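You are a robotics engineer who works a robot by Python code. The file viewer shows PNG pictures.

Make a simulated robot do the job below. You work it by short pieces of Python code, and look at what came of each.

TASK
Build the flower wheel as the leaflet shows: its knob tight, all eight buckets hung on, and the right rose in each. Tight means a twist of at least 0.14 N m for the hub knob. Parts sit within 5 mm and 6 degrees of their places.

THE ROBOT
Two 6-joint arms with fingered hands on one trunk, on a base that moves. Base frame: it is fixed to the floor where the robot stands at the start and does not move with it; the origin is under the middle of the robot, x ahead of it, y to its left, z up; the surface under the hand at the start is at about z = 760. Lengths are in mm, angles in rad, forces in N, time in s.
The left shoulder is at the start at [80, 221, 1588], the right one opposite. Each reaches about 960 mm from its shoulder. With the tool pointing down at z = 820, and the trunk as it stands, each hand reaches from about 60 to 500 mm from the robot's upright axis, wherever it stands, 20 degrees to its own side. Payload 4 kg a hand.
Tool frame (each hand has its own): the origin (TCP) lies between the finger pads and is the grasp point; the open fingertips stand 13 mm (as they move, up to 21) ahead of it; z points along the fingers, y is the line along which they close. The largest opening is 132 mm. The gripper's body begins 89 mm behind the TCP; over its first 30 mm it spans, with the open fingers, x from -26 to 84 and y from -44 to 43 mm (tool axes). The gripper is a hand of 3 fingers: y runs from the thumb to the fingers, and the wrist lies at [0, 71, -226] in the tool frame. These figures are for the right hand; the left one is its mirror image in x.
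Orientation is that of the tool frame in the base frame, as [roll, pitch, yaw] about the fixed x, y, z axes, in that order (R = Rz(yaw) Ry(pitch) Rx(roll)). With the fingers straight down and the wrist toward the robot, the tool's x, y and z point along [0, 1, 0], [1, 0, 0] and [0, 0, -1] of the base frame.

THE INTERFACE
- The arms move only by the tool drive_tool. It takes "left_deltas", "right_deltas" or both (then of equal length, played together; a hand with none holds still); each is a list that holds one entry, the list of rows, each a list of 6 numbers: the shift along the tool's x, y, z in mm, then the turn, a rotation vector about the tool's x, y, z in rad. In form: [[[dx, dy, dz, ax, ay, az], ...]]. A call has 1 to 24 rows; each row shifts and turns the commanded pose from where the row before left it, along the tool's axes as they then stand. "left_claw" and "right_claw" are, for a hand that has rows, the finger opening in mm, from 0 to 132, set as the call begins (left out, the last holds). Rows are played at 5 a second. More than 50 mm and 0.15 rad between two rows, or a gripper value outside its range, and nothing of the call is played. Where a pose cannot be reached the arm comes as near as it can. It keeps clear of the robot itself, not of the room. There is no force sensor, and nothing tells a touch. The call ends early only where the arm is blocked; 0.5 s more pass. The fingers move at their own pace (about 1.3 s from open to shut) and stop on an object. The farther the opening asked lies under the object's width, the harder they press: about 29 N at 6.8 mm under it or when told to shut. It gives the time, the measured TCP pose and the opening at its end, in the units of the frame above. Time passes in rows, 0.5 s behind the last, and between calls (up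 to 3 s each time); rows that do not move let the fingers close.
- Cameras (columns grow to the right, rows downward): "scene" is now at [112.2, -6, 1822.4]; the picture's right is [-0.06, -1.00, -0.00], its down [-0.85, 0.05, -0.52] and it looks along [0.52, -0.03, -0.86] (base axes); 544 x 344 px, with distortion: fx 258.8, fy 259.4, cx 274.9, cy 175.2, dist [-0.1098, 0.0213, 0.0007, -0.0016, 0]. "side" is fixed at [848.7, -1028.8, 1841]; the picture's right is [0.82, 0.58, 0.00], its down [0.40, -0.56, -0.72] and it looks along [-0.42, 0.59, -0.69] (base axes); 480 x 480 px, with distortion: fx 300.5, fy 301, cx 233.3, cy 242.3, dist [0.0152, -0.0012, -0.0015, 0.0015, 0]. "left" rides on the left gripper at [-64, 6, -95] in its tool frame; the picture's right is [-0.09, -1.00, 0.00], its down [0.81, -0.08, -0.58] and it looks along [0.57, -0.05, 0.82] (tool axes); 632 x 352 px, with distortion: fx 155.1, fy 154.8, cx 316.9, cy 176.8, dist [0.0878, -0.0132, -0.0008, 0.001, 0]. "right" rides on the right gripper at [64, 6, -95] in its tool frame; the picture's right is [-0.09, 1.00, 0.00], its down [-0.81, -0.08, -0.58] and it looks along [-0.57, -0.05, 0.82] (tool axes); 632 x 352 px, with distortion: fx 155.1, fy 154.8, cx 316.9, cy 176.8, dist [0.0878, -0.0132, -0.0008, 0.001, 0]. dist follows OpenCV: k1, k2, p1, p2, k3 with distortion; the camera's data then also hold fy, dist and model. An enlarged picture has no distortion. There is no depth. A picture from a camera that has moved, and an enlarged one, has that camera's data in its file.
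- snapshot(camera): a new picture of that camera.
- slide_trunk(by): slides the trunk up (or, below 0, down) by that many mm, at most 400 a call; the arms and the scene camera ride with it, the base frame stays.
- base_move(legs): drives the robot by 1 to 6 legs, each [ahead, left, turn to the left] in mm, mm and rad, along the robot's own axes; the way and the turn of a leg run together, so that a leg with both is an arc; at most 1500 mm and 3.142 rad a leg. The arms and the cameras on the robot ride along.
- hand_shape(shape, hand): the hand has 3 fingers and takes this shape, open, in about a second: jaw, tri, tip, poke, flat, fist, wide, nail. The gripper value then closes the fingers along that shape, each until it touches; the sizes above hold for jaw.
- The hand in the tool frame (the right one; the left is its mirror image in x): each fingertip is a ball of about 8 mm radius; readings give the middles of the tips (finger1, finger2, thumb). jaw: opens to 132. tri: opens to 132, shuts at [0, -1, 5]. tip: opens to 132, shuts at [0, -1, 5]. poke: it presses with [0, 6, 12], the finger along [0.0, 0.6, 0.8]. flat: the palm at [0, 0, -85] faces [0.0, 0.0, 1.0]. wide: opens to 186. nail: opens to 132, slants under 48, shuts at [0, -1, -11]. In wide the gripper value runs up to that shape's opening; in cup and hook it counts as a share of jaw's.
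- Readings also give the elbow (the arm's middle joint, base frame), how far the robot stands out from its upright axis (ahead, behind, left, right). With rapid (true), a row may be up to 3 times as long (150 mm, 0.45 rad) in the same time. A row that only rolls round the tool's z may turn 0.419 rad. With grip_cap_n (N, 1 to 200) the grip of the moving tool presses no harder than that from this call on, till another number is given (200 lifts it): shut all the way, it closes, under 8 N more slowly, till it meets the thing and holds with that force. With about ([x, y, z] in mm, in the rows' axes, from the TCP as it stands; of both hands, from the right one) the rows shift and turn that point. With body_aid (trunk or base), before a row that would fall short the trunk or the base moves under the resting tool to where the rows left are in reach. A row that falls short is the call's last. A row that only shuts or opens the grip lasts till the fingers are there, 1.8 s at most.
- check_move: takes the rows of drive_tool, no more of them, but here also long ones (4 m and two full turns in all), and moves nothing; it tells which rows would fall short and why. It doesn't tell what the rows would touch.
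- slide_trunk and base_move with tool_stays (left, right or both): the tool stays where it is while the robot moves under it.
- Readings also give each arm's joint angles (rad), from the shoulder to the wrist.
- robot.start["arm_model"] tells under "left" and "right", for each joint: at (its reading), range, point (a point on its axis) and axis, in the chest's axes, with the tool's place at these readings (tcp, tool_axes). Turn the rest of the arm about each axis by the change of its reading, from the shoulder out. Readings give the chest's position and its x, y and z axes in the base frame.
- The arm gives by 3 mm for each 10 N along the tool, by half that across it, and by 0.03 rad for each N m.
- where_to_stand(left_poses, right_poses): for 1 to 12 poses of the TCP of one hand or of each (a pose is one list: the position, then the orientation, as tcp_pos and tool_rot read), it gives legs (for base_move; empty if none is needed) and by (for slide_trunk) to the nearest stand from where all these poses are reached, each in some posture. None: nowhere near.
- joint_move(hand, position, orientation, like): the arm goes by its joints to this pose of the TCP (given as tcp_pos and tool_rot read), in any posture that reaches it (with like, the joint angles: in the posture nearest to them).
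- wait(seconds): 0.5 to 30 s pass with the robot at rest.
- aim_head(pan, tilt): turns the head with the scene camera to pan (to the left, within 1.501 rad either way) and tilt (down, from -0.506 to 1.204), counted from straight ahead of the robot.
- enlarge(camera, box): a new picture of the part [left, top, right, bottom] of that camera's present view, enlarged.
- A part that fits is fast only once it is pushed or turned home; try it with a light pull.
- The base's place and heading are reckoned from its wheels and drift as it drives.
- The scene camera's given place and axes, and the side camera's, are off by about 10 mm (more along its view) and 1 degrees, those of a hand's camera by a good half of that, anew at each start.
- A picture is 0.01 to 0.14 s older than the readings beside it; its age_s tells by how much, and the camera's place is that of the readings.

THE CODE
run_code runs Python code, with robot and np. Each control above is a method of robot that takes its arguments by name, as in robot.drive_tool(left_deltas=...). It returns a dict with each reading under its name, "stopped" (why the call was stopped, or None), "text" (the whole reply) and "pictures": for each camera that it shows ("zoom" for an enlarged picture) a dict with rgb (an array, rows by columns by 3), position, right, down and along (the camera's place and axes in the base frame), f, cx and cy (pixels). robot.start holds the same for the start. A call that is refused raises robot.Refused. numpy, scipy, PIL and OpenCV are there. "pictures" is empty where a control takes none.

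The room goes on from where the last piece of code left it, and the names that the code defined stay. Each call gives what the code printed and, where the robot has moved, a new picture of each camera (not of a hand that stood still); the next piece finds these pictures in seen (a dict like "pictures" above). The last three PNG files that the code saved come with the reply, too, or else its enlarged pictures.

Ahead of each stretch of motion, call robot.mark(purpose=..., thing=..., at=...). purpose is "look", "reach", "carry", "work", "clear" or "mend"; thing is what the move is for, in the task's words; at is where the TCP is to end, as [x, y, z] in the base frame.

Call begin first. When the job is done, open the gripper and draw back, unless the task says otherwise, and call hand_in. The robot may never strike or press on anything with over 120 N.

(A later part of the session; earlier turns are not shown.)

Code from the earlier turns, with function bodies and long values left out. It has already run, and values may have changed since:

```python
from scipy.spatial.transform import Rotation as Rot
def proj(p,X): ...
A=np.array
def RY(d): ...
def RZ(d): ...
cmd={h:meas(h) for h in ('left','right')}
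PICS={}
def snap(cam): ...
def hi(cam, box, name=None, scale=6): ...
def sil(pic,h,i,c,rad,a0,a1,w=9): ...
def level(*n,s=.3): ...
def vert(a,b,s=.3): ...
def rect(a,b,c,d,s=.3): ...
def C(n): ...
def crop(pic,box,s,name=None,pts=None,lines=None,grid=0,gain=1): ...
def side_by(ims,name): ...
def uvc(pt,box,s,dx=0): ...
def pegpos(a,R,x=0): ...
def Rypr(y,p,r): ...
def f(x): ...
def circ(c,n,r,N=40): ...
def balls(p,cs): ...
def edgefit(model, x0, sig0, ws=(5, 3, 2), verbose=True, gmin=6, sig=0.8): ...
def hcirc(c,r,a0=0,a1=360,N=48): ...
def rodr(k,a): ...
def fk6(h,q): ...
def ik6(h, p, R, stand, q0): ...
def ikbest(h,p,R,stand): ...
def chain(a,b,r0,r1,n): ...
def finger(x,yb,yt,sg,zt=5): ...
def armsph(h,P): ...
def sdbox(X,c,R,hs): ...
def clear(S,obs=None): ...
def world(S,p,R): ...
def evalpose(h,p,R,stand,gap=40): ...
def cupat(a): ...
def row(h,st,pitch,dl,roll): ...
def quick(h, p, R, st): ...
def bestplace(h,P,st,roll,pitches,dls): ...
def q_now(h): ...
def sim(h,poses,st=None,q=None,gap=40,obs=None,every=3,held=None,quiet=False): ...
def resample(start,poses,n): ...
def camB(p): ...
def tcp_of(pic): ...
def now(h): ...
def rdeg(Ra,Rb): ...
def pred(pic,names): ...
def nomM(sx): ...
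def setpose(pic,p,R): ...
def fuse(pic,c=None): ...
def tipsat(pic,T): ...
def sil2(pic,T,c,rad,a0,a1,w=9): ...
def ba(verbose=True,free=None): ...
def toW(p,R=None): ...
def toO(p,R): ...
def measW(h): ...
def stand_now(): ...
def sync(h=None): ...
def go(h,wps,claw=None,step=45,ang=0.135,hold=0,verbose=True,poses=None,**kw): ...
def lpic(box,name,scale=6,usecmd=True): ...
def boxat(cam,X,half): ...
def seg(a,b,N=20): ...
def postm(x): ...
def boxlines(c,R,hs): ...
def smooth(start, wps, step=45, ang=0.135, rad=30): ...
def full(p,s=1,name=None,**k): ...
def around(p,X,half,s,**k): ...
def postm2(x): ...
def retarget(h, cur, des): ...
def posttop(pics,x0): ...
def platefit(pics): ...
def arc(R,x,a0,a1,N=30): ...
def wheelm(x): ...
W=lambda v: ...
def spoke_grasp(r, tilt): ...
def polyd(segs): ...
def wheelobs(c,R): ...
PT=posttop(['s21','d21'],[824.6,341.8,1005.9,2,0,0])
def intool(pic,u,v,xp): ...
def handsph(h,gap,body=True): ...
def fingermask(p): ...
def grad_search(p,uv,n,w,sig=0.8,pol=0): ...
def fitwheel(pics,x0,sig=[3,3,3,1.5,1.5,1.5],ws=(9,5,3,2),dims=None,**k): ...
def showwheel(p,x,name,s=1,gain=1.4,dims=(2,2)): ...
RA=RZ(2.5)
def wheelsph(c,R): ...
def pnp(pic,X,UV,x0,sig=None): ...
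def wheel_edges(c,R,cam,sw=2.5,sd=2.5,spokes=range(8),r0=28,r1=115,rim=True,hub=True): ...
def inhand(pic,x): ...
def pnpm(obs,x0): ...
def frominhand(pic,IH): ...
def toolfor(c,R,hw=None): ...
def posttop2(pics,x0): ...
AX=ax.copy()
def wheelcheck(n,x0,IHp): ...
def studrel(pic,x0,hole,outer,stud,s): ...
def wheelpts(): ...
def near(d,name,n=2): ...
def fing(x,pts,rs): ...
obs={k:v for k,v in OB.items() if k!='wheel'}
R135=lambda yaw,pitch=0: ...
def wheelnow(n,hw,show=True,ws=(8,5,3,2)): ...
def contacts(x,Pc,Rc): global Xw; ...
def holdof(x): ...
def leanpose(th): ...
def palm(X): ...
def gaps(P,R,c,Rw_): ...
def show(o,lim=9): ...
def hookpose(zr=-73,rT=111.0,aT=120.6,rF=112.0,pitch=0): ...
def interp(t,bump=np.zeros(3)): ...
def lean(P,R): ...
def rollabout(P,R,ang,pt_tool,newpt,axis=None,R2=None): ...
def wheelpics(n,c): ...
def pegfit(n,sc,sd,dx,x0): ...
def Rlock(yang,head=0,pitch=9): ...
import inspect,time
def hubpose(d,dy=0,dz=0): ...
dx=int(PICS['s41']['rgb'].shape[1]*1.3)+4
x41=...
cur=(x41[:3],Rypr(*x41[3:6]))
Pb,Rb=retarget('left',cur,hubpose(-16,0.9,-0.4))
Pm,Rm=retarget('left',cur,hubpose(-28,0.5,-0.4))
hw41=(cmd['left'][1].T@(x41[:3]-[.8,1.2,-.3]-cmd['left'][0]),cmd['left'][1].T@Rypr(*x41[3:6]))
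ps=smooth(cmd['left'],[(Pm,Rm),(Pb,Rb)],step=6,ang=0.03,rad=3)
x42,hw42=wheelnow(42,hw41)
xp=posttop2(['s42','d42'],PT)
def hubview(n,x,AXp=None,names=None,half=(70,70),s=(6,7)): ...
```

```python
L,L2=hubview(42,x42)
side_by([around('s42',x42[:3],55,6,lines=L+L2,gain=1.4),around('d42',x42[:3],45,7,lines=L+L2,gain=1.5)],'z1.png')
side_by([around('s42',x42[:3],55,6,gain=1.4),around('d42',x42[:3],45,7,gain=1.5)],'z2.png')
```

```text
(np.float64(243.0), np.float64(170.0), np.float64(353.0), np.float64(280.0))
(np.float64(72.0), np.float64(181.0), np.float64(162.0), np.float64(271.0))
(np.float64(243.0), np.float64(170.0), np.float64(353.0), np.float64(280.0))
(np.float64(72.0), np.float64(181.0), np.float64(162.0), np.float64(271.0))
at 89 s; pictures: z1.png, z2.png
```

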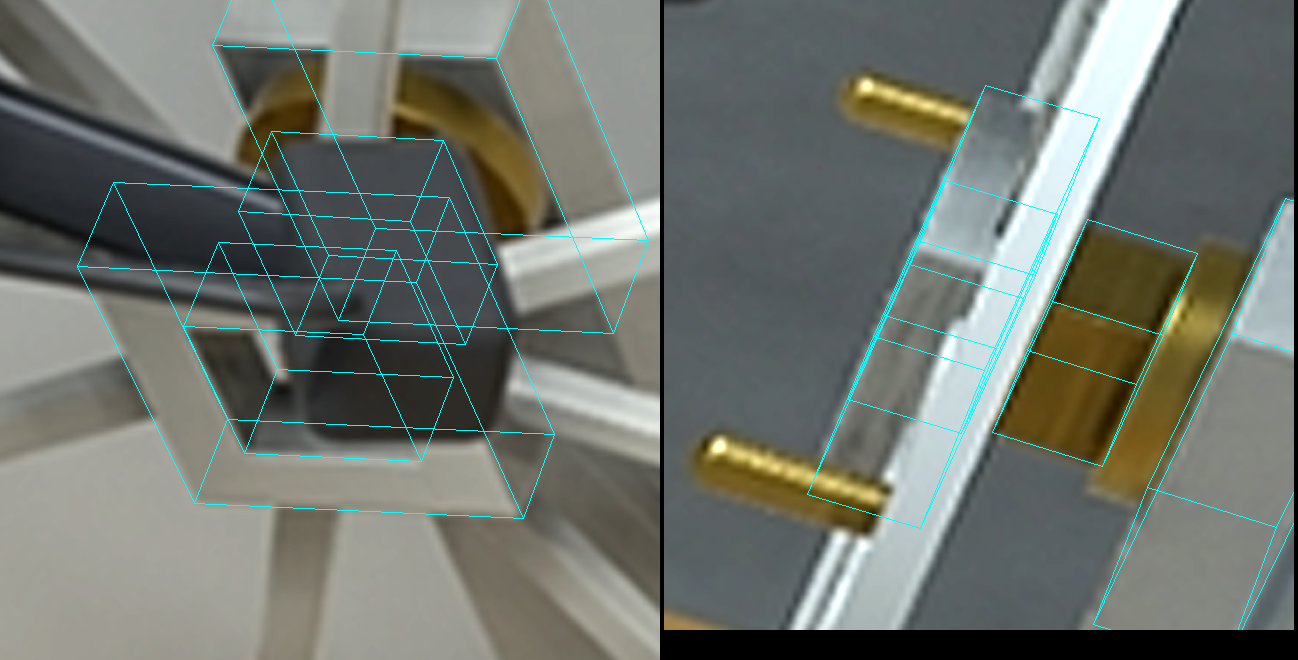

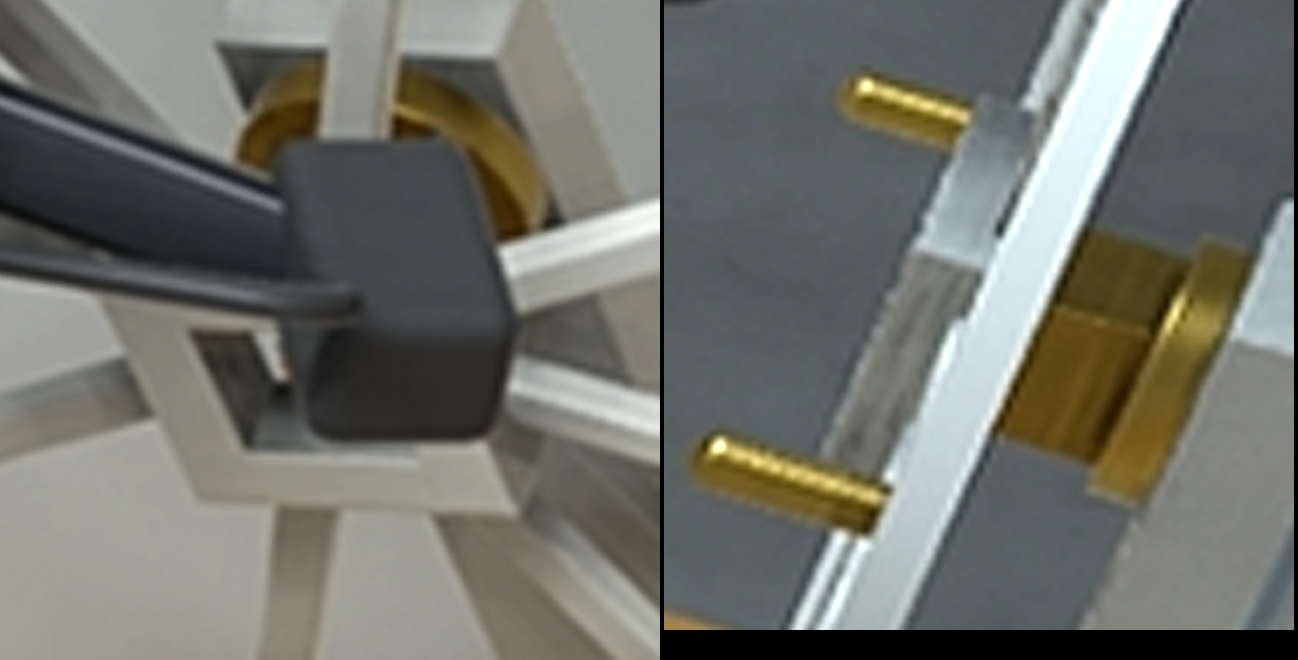

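```python
P0,R0=cmd['left']
def rel(dx,dy,dz): return (P0+RA@A([dx,dy,dz]),R0)
ps=[rel(1,0,1.0),rel(2.5,0,1.0),rel(4,0,1.0),rel(6,0,1.0),rel(9,0,1.0)]
robot.mark(purpose='carry',thing='wheel',at=[float(x) for x in ps[-1][0]])
r=go('left',None,poses=ps,hold=2)
x43,hw43=wheelnow(43,hw42,ws=(10,6,3,2))
print('rel',RA.T@(x43[:3]-AX),x43[3:])
```

```text
left cmd [ 872.35  361.13 1065.16] err [ 1.29 -1.31 -1.06] rot err [ 0.08 -0.23 -0.25] gap 0.1 t 90.3 chest z 1462.4
[800.86 343.42 991.05   2.15  -0.85  -0.81] med 0.78 inl 272 / 864 sd [0.05 0.08 0.12 0.04 0.04 0.05]
hold [-54.32 -63.75 -63.38] turn [-1.15 -0.62 -0.55]
rel [-7.73  1.87  0.33] [ 2.15 -0.85 -0.81]
at 90 s; pictures: scene, left, side, z1.png
```

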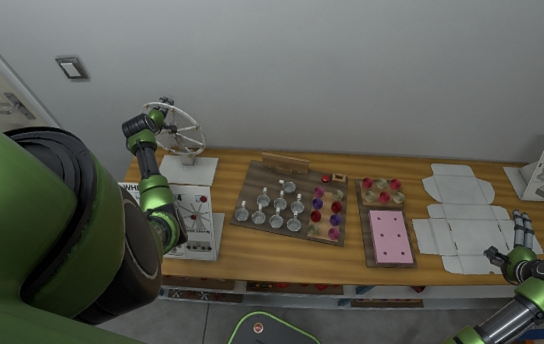

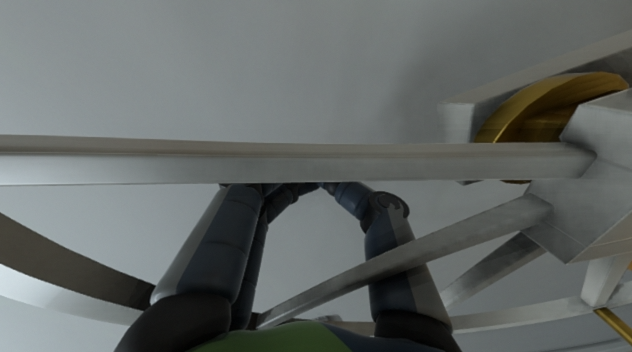

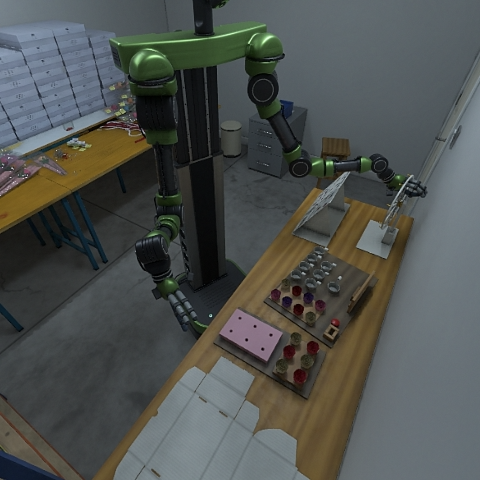

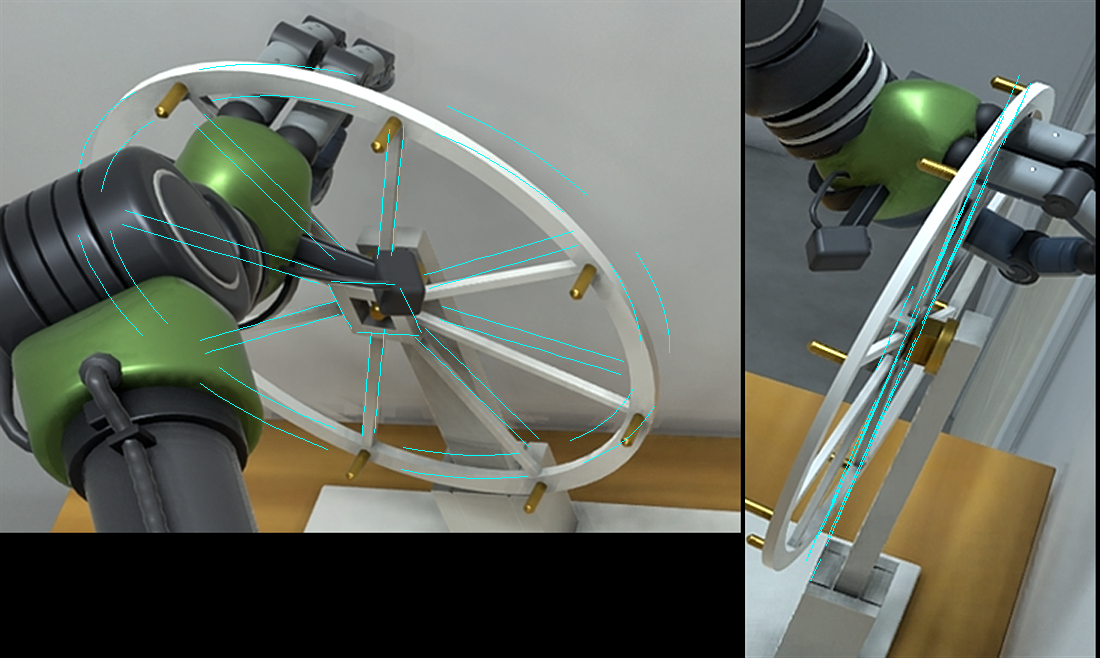

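```python
dx=int(PICS['s43']['rgb'].shape[1]*1.3)+4;print(dx)
x43=pegfit(43,[(112.5,(161,113)),(67.5,(377,149)),(22.5,(575,297)),(-22.5,(626,443)),(-67.5,(529,512)),(-112.5,(350,477))],[(112.5,(993,80)),(67.5,(920,163)),(22.5,(810,346)),(-67.5,(749,539))],dx,x43)
side_by([showwheel('s43',x43,None,1.3,1.3,(2.5,2.5)),showwheel('d43',x43,None,1.5,1.4,(2.5,2.5))],'z1.png')
print('rel',RA.T@(x43[:3]-AX),x43[3:]); xp=posttop2(['s43','d43'],PT); print(xp-PT)
L,L2=hubview(43,x43)
side_by([around('s43',x43[:3],55,6,lines=L+L2,gain=1.4),around('d43',x43[:3],45,7,lines=L+L2,gain=1.5)],'z2.png')
side_by([around('s43',x43[:3],55,6,gain=1.4),around('d43',x43[:3],45,7,gain=1.5)],'z3.png')
```

```text
745
pnp [796.97 342.52 990.    -6.32   0.57  -0.22] res 1.1
[797.35 342.24 991.11  -6.21   0.51  -0.31] med 0.52 inl 468 / 864 sd [0.05 0.06 0.08 0.03 0.02 0.04]
{'f1-rim': (9.4, 'rim90.0/124/3', -75), 'f2-rim': (-2.7, 'rim100.5/124/3', -74), 'f2-spoke': (8.2, 'spoke112.5/112', -77), 'f2-peg': (13.6, 'peg112.5/-16 (axis)', -91), 'th-spoke': (0.9, 'spoke112.5/62', -73), 'palm-spoke': (10.3, 'spoke112.5/84', -75), 'cam-spoke': (9.2, 'spoke67.5/72', -77)}
hold [-55.7  -63.43 -66.8 ]
rel [-11.28   0.84   0.39] [-6.21  0.51 -0.31]
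[ 825.62  343.17 1005.58    2.17    0.37   -0.75] med 0.18 inl 122 / 144 sd [0.08 0.14 0.17 0.26 0.08 0.11]
[ 0.93  0.51 -0.29 -0.75  0.2  -0.58]
(np.float64(238.0), np.float64(176.0), np.float64(348.0), np.float64(286.0))
(np.float64(62.0), np.float64(177.0), np.float64(152.0), np.float64(267.0))
(np.float64(238.0), np.float64(176.0), np.float64(348.0), np.float64(286.0))
(np.float64(62.0), np.float64(177.0), np.float64(152.0), np.float64(267.0))
at 90 s; pictures: z1.png, z2.png, z3.png
```

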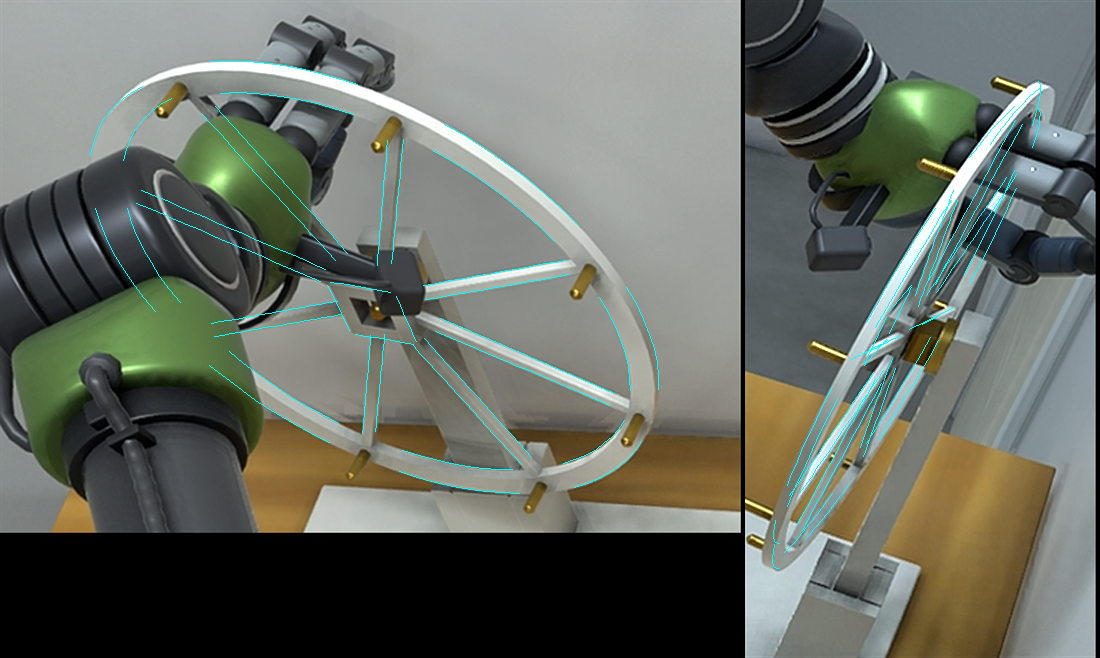

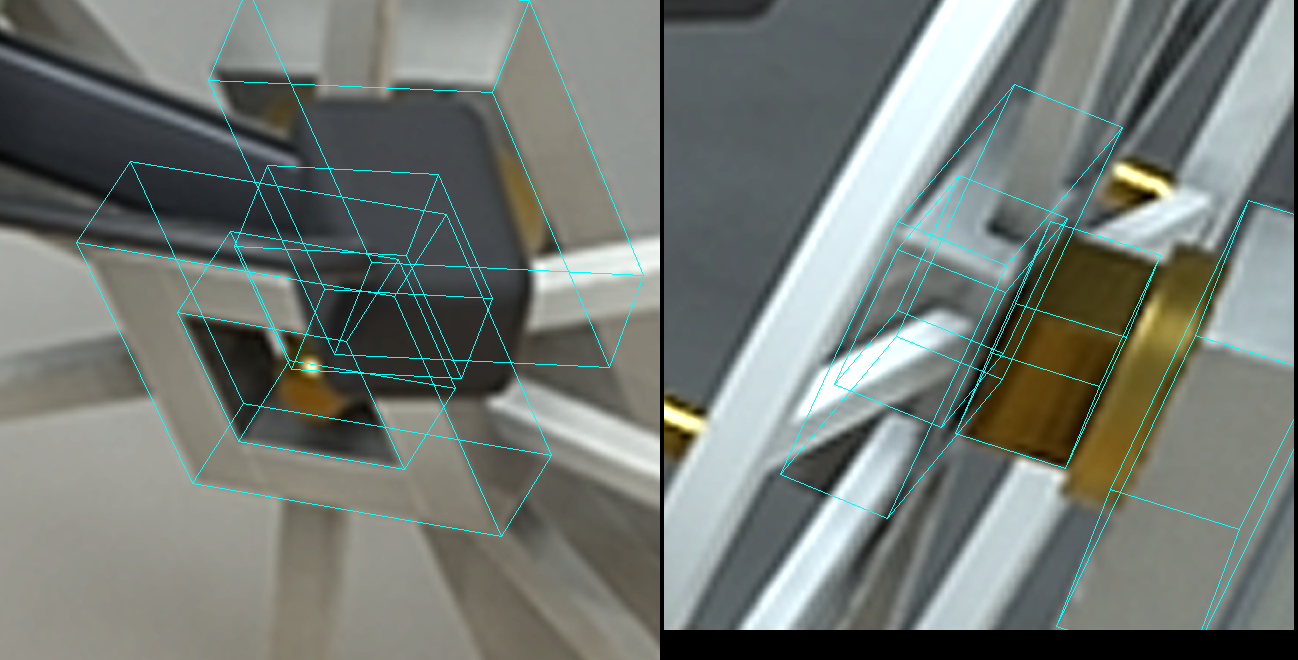

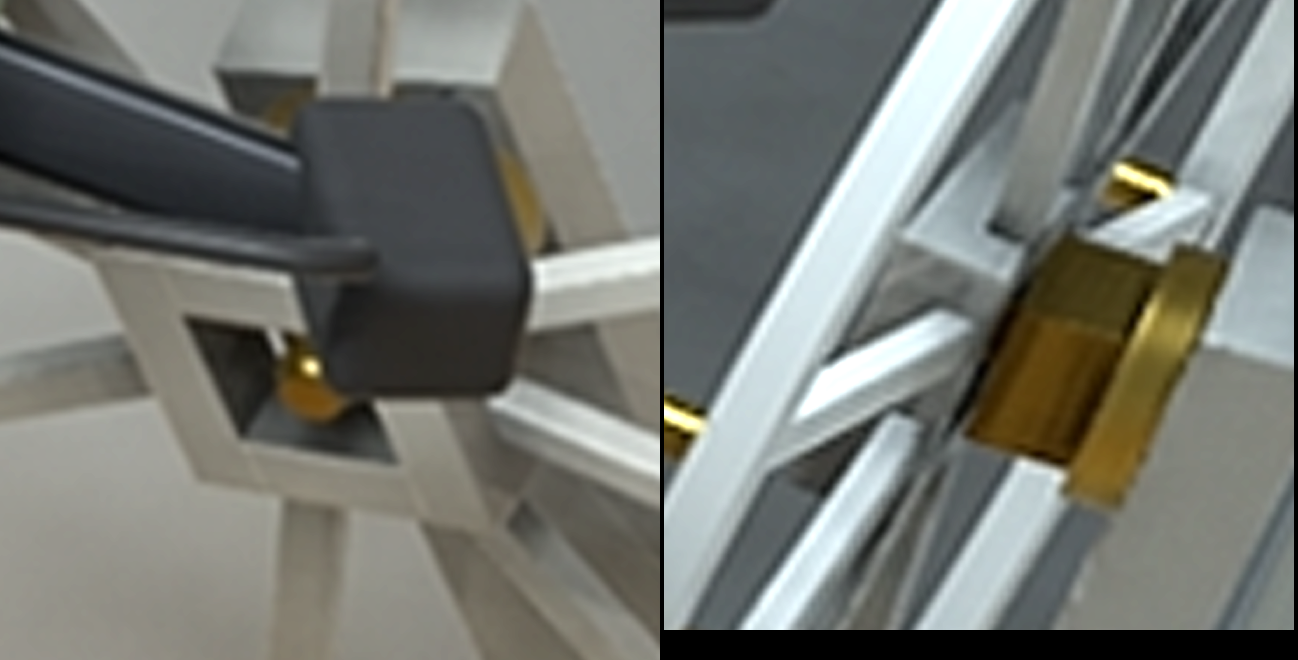

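```python
P0,R0=cmd['left']
hw43=(R0.T@(x43[:3]-[.8,1.2,-.3]-P0),R0.T@Rypr(*x43[3:6]))
ps=[rel(0,1.0,0),rel(0,2.0,0)]+[rel(0.2*k,2.0,-0.3*k) for k in range(1,7)]
robot.mark(purpose='work',thing='wheel',at=[float(x) for x in ps[-1][0]])
r=go('left',None,poses=ps,hold=1)
def wheelmulti(n,hw,yaws=(-6,-3,0,3,6,9),pits=(-3,0,3)):
    Pc,Rc=cmd['left'];c=Pc+[.8,1.2,-.3]+Rc@hw[0];R=Rc@hw[1];X=arc(155,0,0,360,20)@R.T+c
    s=hi('scene',boxat('scene',X,6),'s%d'%n);d=hi('side',boxat('side',np.vstack([X-[25,0,0],X+[25,0,0]]),6),'d%d'%n)
    return c,R
def goldtips(name,x,rad=45):
    # brass blobs near the predicted pegs -> centre of the blob
    p=PICS[name];im=A(p['rgb'],float);m=((im[...,0]-im[...,2])>0.45*im[...,0])&(im[...,0]>45)&(im[...,1]>0.6*im[...,0])
    return m
c,R=wheelmulti(44,hw43)
side_by([full(PICS['s44'],1.3,gain=1.3),full(PICS['d44'],1.5,gain=1.4)],'z1.png');dx=int(PICS['s44']['rgb'].shape[1]*1.3)+4;print(dx)
```

```text
left cmd [ 873.47  363.19 1063.36] err [ 2.4   0.13 -0.36] rot err [ 0.15 -0.13 -0.26] gap 0.1 t 92.6 chest z 1462.4
730
at 93 s; pictures: scene, side, z1.png
```

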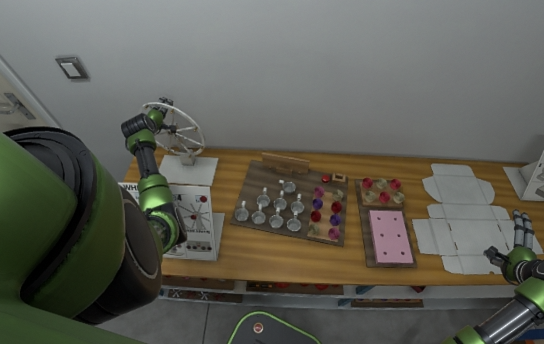

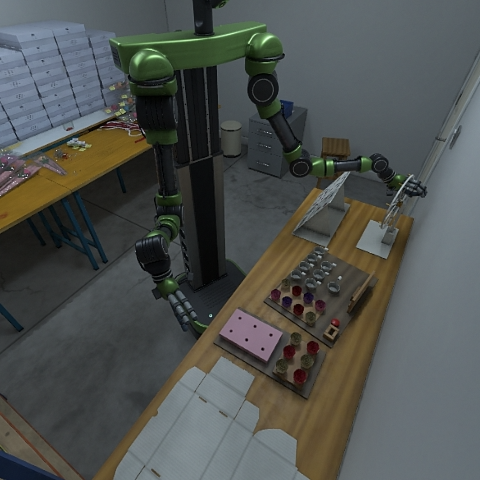

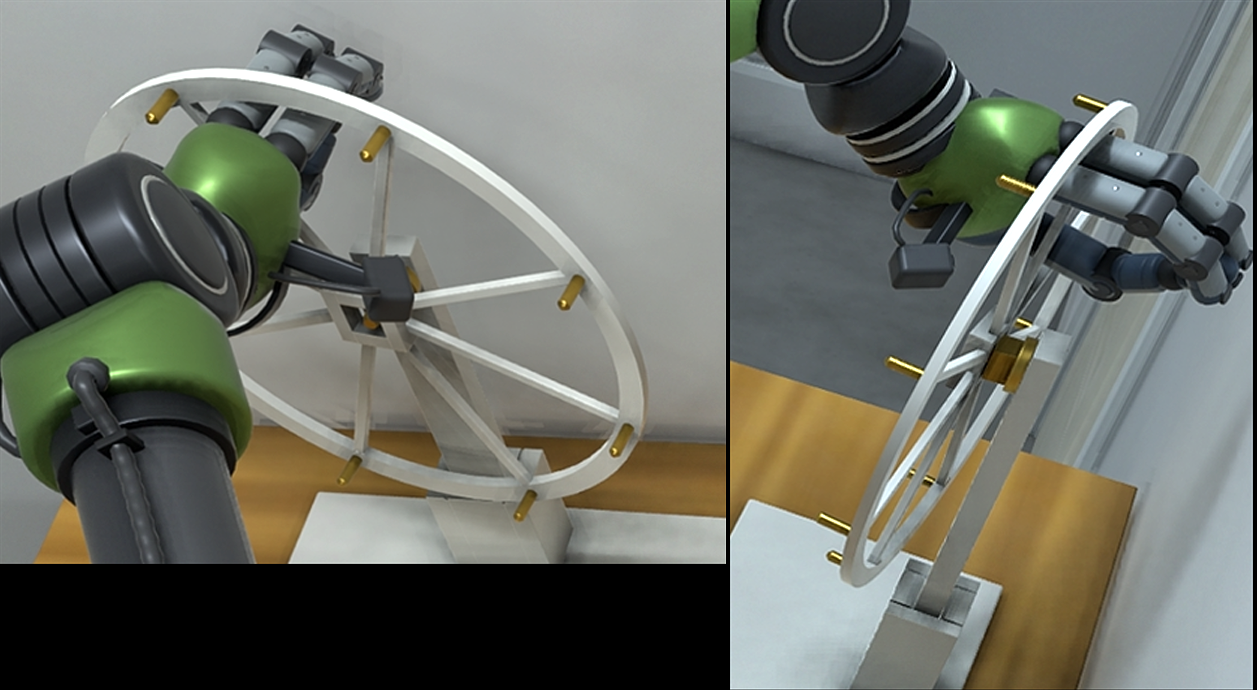

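```python
x44=pegfit(44,[(112.5,(152,120)),(67.5,(365,158)),(22.5,(563,306)),(-22.5,(615,454)),(-67.5,(519,518)),(-112.5,(343,483))],[(112.5,(1076,98)),(67.5,(999,180)),(22.5,(888,361)),(-22.5,(819,517)),(-67.5,(828,555))],dx,x43)
print('rel',RA.T@(x44[:3]-AX),x44[3:]); xp=posttop2(['s44','d44'],PT); print(xp-PT)
side_by([showwheel('s44',x44,None,1.3,1.3,(2.5,2.5)),showwheel('d44',x44,None,1.5,1.4,(2.5,2.5))],'z1.png')
side_by([around('s44',x44[:3],55,6,gain=1.4),around('d44',x44[:3],45,7,gain=1.5)],'z3.png')
p=lpic([400,20,632,300],'l44',3);full(p,1.2,gain=1.6).save('z2.png')
```

```text
pnp [796.45 343.91 990.08  -7.28   0.45  -0.34] res 1.3
[797.36 344.27 990.5   -7.15   0.48  -0.34] med 0.41 inl 464 / 864 sd [0.04 0.05 0.06 0.03 0.02 0.04]
{'f1-rim': (10.6, 'rim90.0/124/3', -77), 'f2-rim': (-1.6, 'rim102.0/124/3', -75), 'f2-spoke': (7.6, 'spoke112.5/112', -78), 'f2-peg': (13.9, 'peg112.5/-4 (axis)', -80), 'th-spoke': (1.2, 'spoke112.5/60', -74), 'palm-spoke': (9.5, 'spoke112.5/84', -76), 'cam-spoke': (7.8, 'spoke67.5/70', -78)}
hold [-55.33 -62.42 -68.01]
rel [-11.18   2.87  -0.22] [-7.15  0.48 -0.34]
[ 824.55  343.55 1005.42    2.91    0.32   -1.11] med 0.34 inl 117 / 144 sd [0.14 0.16 0.19 0.25 0.11 0.12]
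[-0.13  0.9  -0.45 -0.01  0.15 -0.95]
(np.float64(231.0), np.float64(182.0), np.float64(341.0), np.float64(292.0))
(np.float64(127.0), np.float64(189.0), np.float64(217.0), np.float64(279.0))
at 93 s; pictures: z1.png, z3.png, z2.png
```

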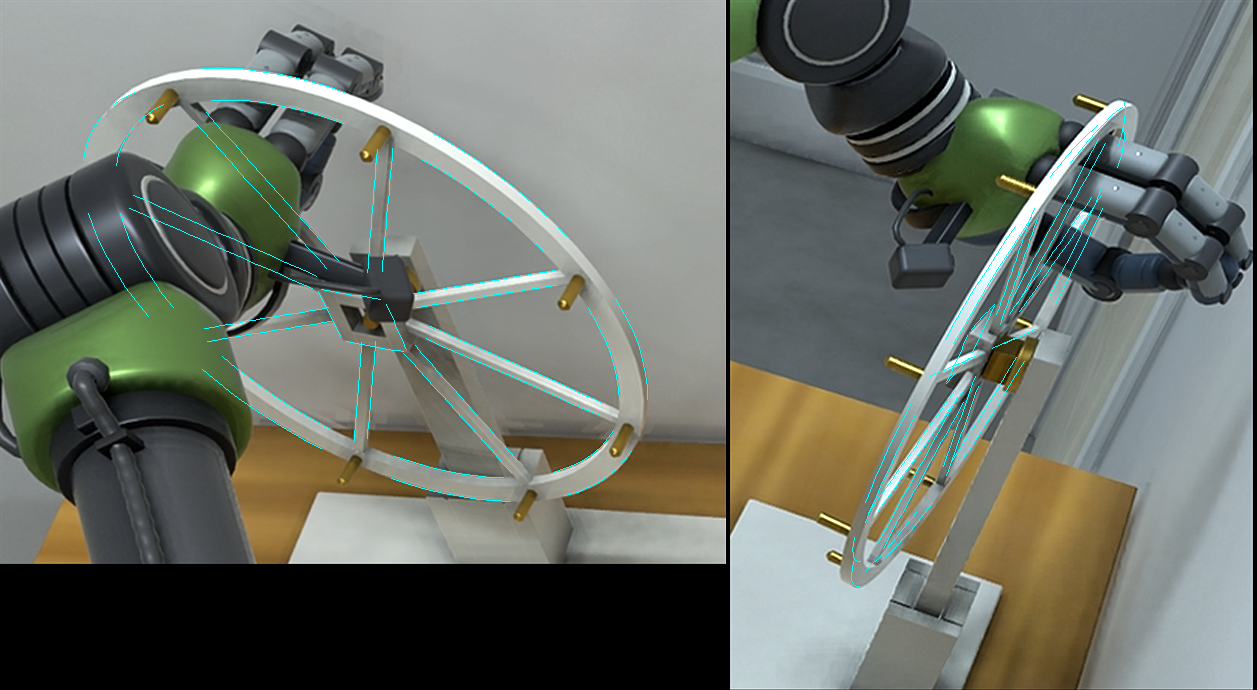

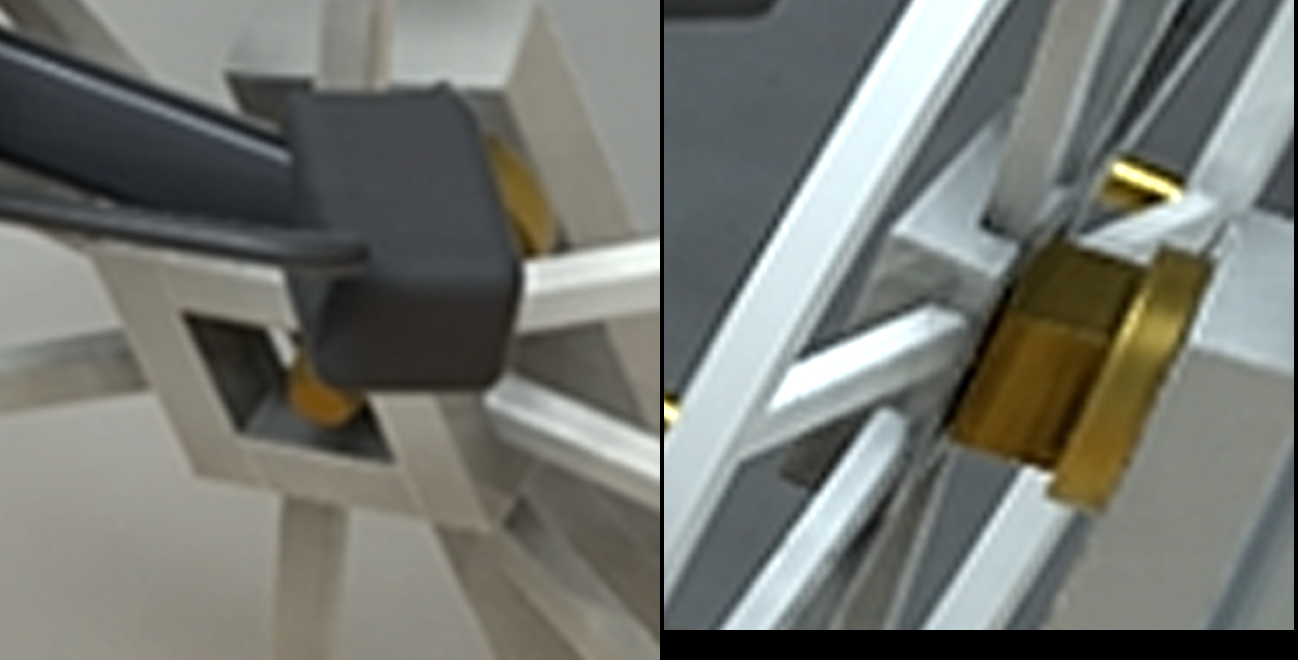

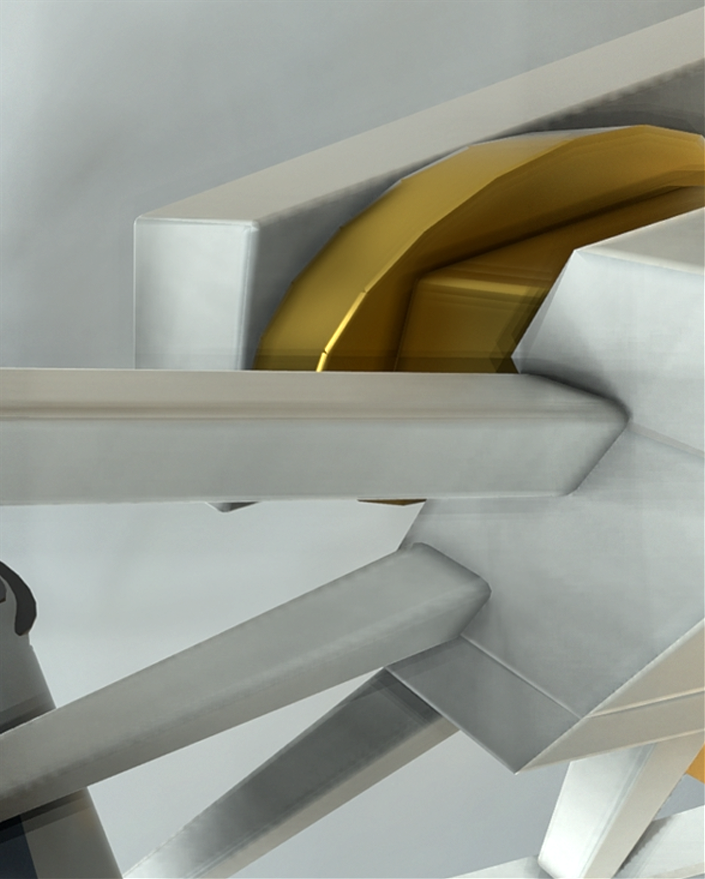

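```python
def autowheel(n,hw,yaws=(-6,-3,0,3,6,9),pits=(-2,0,2),disp=True):
    c,R=wheelmulti(n,hw);piv=c+R@pegpos(101,124);best=None;names=['s%d'%n,'d%d'%n];cams={p:C(p)['position'] for p in names}
    def score(x):
        s=0
        for p in names:
            for E in wheel_edges(A(x[:3]),Rypr(*x[3:6]),cams[p],2.5,2.5):
                uv=proj(C(p),E);t=np.gradient(uv,axis=0);t/=np.linalg.norm(t,axis=1)[:,None]+1e-12;nn=np.stack([t[:,1],-t[:,0]],1)
                q,g=grad_search(PICS[p],uv,nn,2,0.8,0);s+=((g>4)&(np.abs(((q-uv)*nn).sum(1))<1.2)).sum()
        return s
    import io,contextlib
    res=[]
    for ya in yaws:
        for pi in pits:
            D=RZ(ya)@RY(pi);c1=piv+D@(c-piv);x0=np.r_[c1,Rot.from_matrix(D@R).as_euler('ZYX',degrees=True)]
            with contextlib.redirect_stdout(io.StringIO()): x=fitwheel(names,x0,sig=[10,10,10,8,8,8],dims=(2.5,2.5),ws=(7,4,2))
            res.append((score(x),x))
            if res[-1][0]>500: break
    res.sort(key=lambda t:-t[0]);x=res[0][1]
    with contextlib.redirect_stdout(io.StringIO()):
        x=fitwheel(names,x,dims=(2.5,2.5),ws=(2,2));xp=posttop2(names,PT)
    print('score',[s for s,_ in res[:4]],'rel',RA.T@(x[:3]-AX),'ypr',x[3:],'post',(xp-PT)[:3],'rel-post',RA.T@(x[:3]-AX-(xp-PT)[:3]))
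    Pc,Rc=cmd['left'];h2=(Rc.T@(x[:3]-[.8,1.2,-.3]-Pc),Rc.T@Rypr(*x[3:6]));print('hold',h2[0])
    if disp:
        side_by([showwheel(names[0],x,None,1.3,1.3,(2.5,2.5)),showwheel(names[1],x,None,1.5,1.4,(2.5,2.5))],'z1.png')
        with contextlib.redirect_stdout(io.StringIO()): side_by([around(names[0],x[:3],55,6,gain=1.4),around(names[1],x[:3],45,7,gain=1.5)],'z2.png')
    return x,h2
P0,R0=cmd['left']
hw44=(R0.T@(x44[:3]-[.8,1.2,-.3]-P0),R0.T@Rypr(*x44[3:6]))
ps=[rel(0,0,-0.3),rel(0,0,-0.6),rel(0,0,-0.9),rel(0,0,-1.2),rel(0,-0.5,-1.2),rel(0,-1.0,-1.2)]
robot.mark(purpose='work',thing='wheel',at=[float(x) for x in ps[-1][0]])
r=go('left',None,poses=ps,hold=0)
t0=time.time();x45,hw45=autowheel(45,hw44,yaws=(0,3,6,9),pits=(0,));print(time.time()-t0)
p=lpic([400,20,632,300],'l45',3);side_by([full(PICS['l44'],1.,gain=1.6),full(p,1.,gain=1.6)],'z3.png')
```

```text
left cmd [ 873.51  362.19 1062.16] err [ 1.85  0.63 -1.26] rot err [-0.04 -0.27 -0.27] gap 0.1 t 94.1 chest z 1462.4
score [np.int64(376), np.int64(237), np.int64(211), np.int64(206)] rel [-11.3   -3.52   3.4 ] ypr [1.4  1.06 0.03] post [ 0.35  1.21 -0.3 ] rel-post [-11.71  -4.71   3.7 ]
hold [-58.22 -55.8  -68.07]
42.33134698867798
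at 94 s; pictures: scene, side, z1.png, z2.png, z3.png
```

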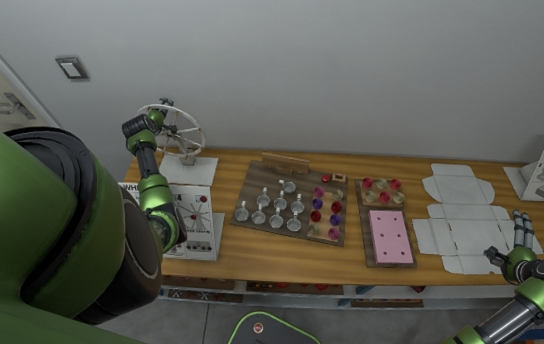

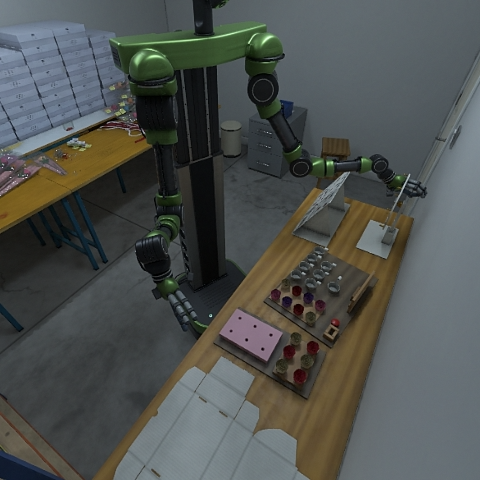

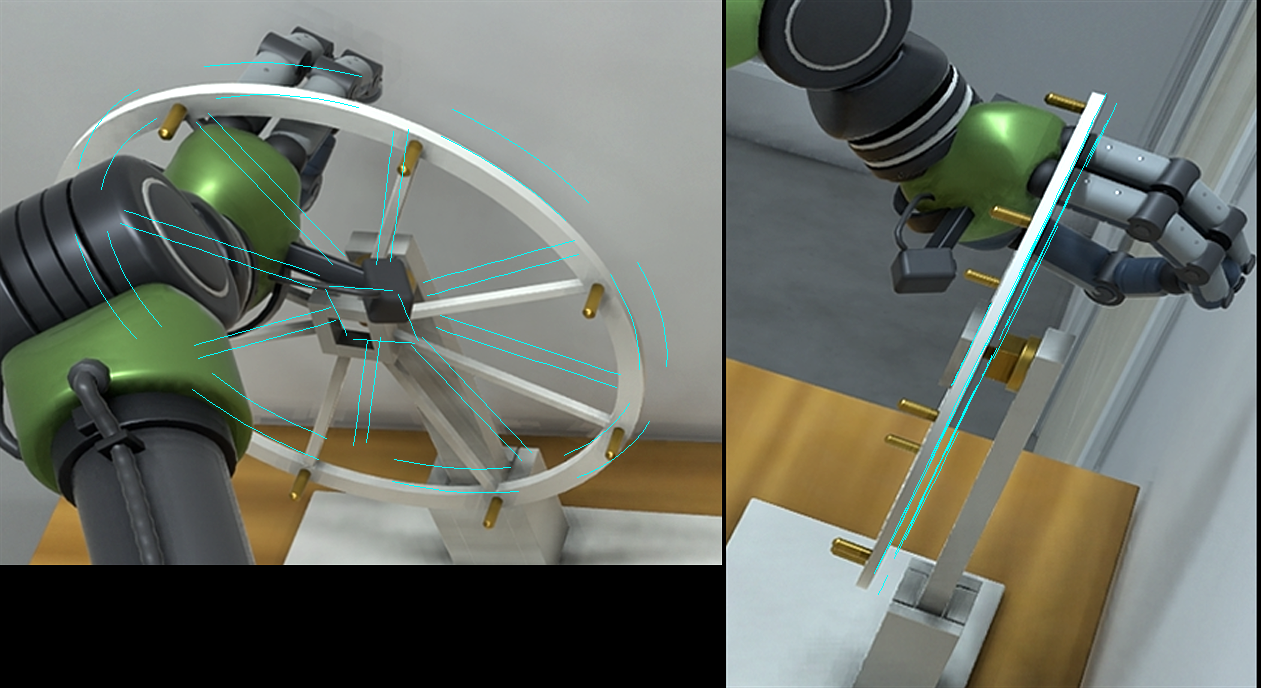

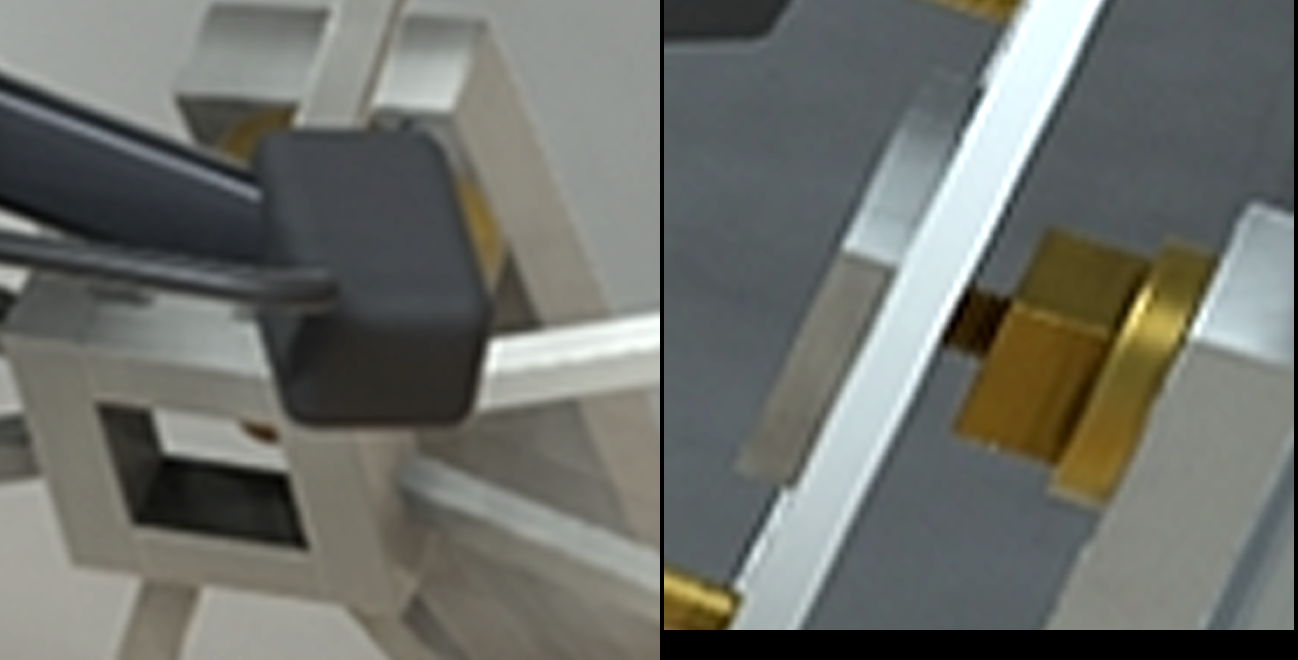

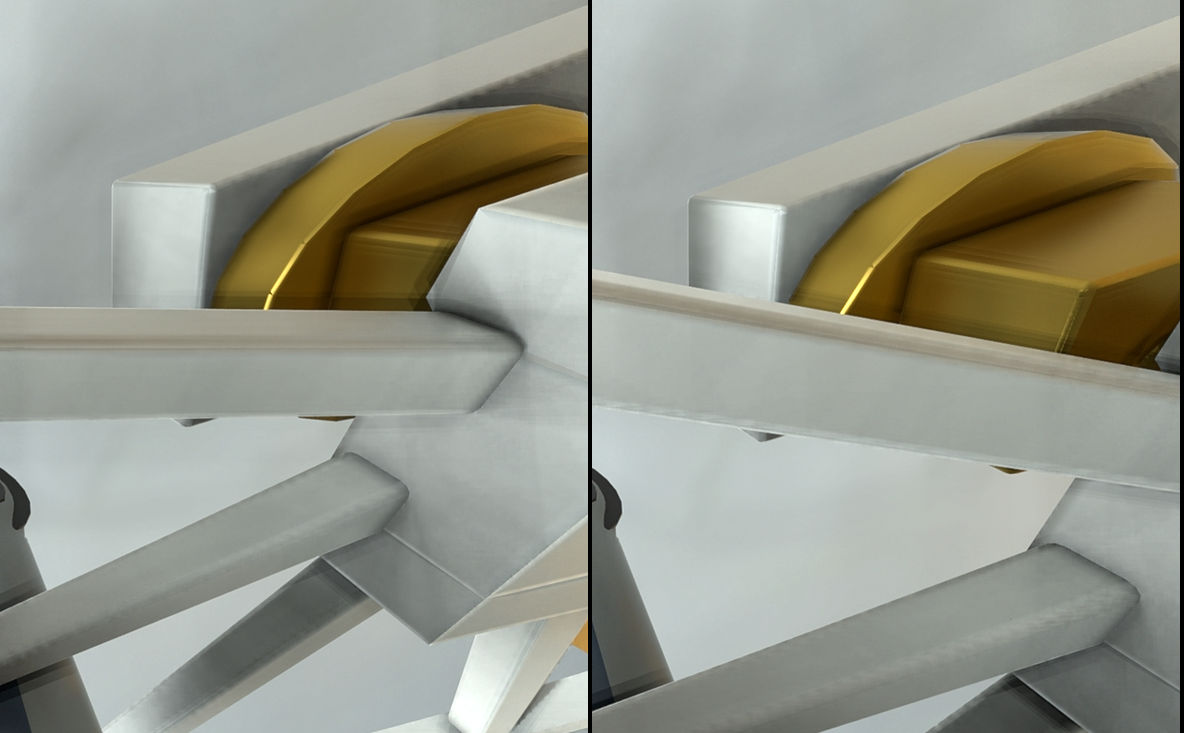

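```python
dx=int(PICS['s45']['rgb'].shape[1]*1.3)+4;print(dx)
x45=pegfit(45,[(112.5,(164,136)),(67.5,(402,171)),(22.5,(589,314)),(-22.5,(610,457)),(-67.5,(488,525)),(-112.5,(294,497))],[(112.5,(1047,95)),(67.5,(995,211)),(157.5,(967,273)),(22.5,(900,403)),(-157.5,(887,438)),(-22.5,(833,545))],dx,x44)
print('rel',RA.T@(x45[:3]-AX),x45[3:])
side_by([showwheel('s45',x45,None,1.3,1.3,(2.5,2.5)),showwheel('d45',x45,None,1.5,1.4,(2.5,2.5))],'z1.png')
full(snap('left'),2,gain=1.6).save('z2.png')
```

```text
726
pnp [793.26 349.93 963.99   1.99   3.27  -1.17] res 68.2
[792.93 349.48 964.19   1.68   3.24  -1.52] med 0.91 inl 174 / 864 sd [0.06 0.1  0.14 0.05 0.04 0.06]
{'f1-rim': (-8.5, 'rim87.0/124/-3', -79), 'f2-rim': (-9.9, 'rim96.0/136/-3', -81), 'th-spoke': (-11.4, 'spoke112.5/82', -79), 'palm-rim': (7.4, 'rim97.5/124/-3', -81), 'palm-spoke': (10.1, 'spoke112.5/100', -80), 'palm-peg': (7.5, 'peg112.5/-18 (axis)', -98), 'cam-spoke': (11.7, 'spoke67.5/94', -74)}
hold [-60.46 -88.07 -70.32]
rel [-15.39   8.27 -26.53] [ 1.68  3.24 -1.52]
Traceback (most recent call last):
  File "code107", line 5, in <module>
    full(snap('left'),2,gain=1.6).save('z2.png')
    ~~~~^^^^^^^^^^^^^^^^^^^^^^^^^
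  File "code40", line 3, in full
    def full(p,s=1,name=None,**k): return crop(p,(0,0,*(PICS[p] if isinstance(p,str) else p)['rgb'].shape[1::-1]),s,name,**k)
                                          ~~~~^^^^^^^^^^^^^^^^^^^^^^^^^^^^^^^^^^^^^^^^^^^^^^^^^^^^^^^^^^^^^^^^^^^^^^^^^^^^^^^
  File "code18", line 7, in crop
    im=Image.fromarray(c);d=ImageDraw.Draw(im);cp=cor(p)
                                                  ~~~^^^
  File "code17", line 19, in cor
    j=jit.get((p['cam'],p['t']))
                        ~^^^^^
KeyError: 't'
at 94 s; pictures: z1.png
```

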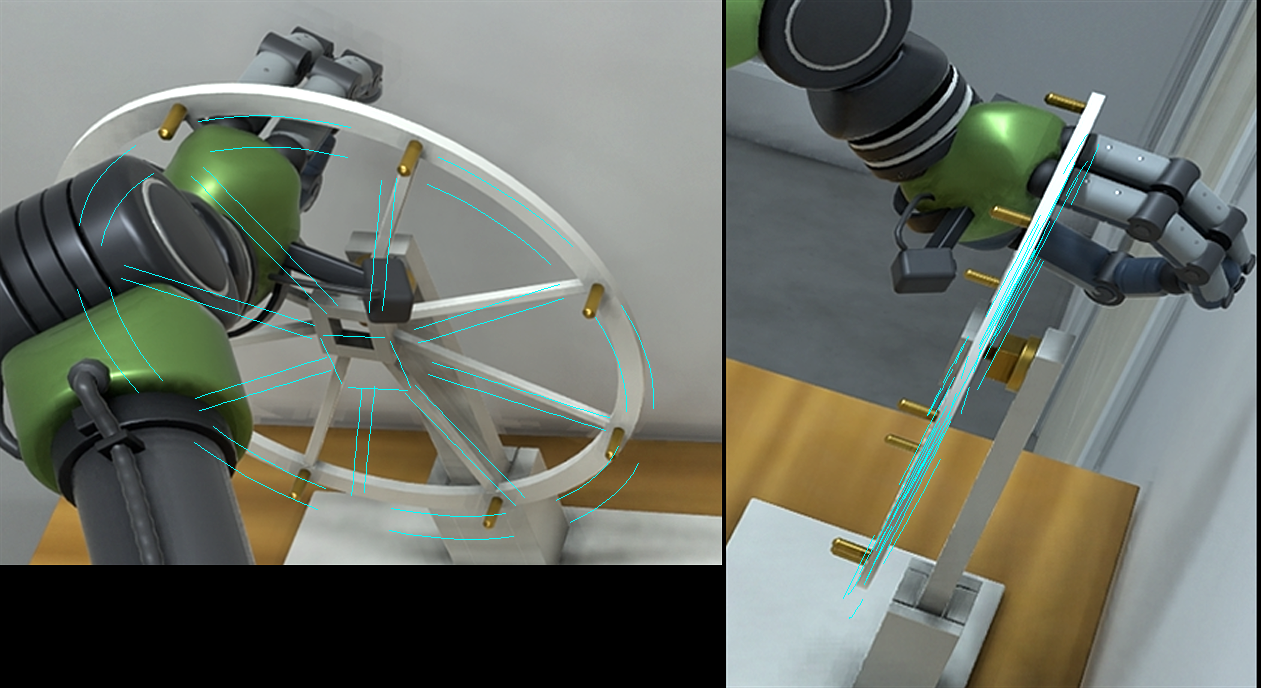

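```python
x45=pegfit(45,[(112.5,(164,136)),(67.5,(402,171)),(22.5,(589,314)),(-22.5,(610,457)),(-67.5,(488,525)),(-112.5,(294,497))],[(112.5,(1047,95)),(67.5,(995,211)),(-157.5,(967,273)),(22.5,(900,403)),(-112.5,(887,438)),(-22.5,(833,545))],dx,x44)
print('rel',RA.T@(x45[:3]-AX),x45[3:])
side_by([showwheel('s45',x45,None,1.3,1.3,(2.5,2.5)),showwheel('d45',x45,None,1.5,1.4,(2.5,2.5))],'z1.png')
p=lpic([0,0,632,352],'l45b',2);full(p,1,gain=1.6).save('z2.png')
```

```text
pnp [789.75 348.26 987.4    1.77   1.27   6.97] res 2.6
[790.52 348.32 987.85   1.7    1.26   6.85] med 0.4 inl 466 / 864 sd [0.04 0.06 0.06 0.03 0.02 0.04]
{'f1-rim': (9.4, 'rim94.5/124/3', -81), 'f2-rim': (-1.6, 'rim106.5/124/3', -84), 'f2-spoke': (-2.7, 'spoke112.5/114', -89), 'f2-peg': (5.5, 'peg112.5/-6 (axis)', -94), 'th-spoke': (2.6, 'spoke112.5/60', -84), 'palm-rim': (11.9, 'rim106.5/124/-3', -90), 'palm-spoke': (-1.0, 'spoke112.5/88', -86), 'palm-peg': (6.9, 'peg112.5/-18 (axis)', -106), 'cam-spoke': (5.3, 'spoke67.5/74', -79)}
hold [-52.   -66.31 -75.  ]
rel [-17.84   7.21  -2.87] [1.7  1.26 6.85]
at 94 s; pictures: z1.png, z2.png
```

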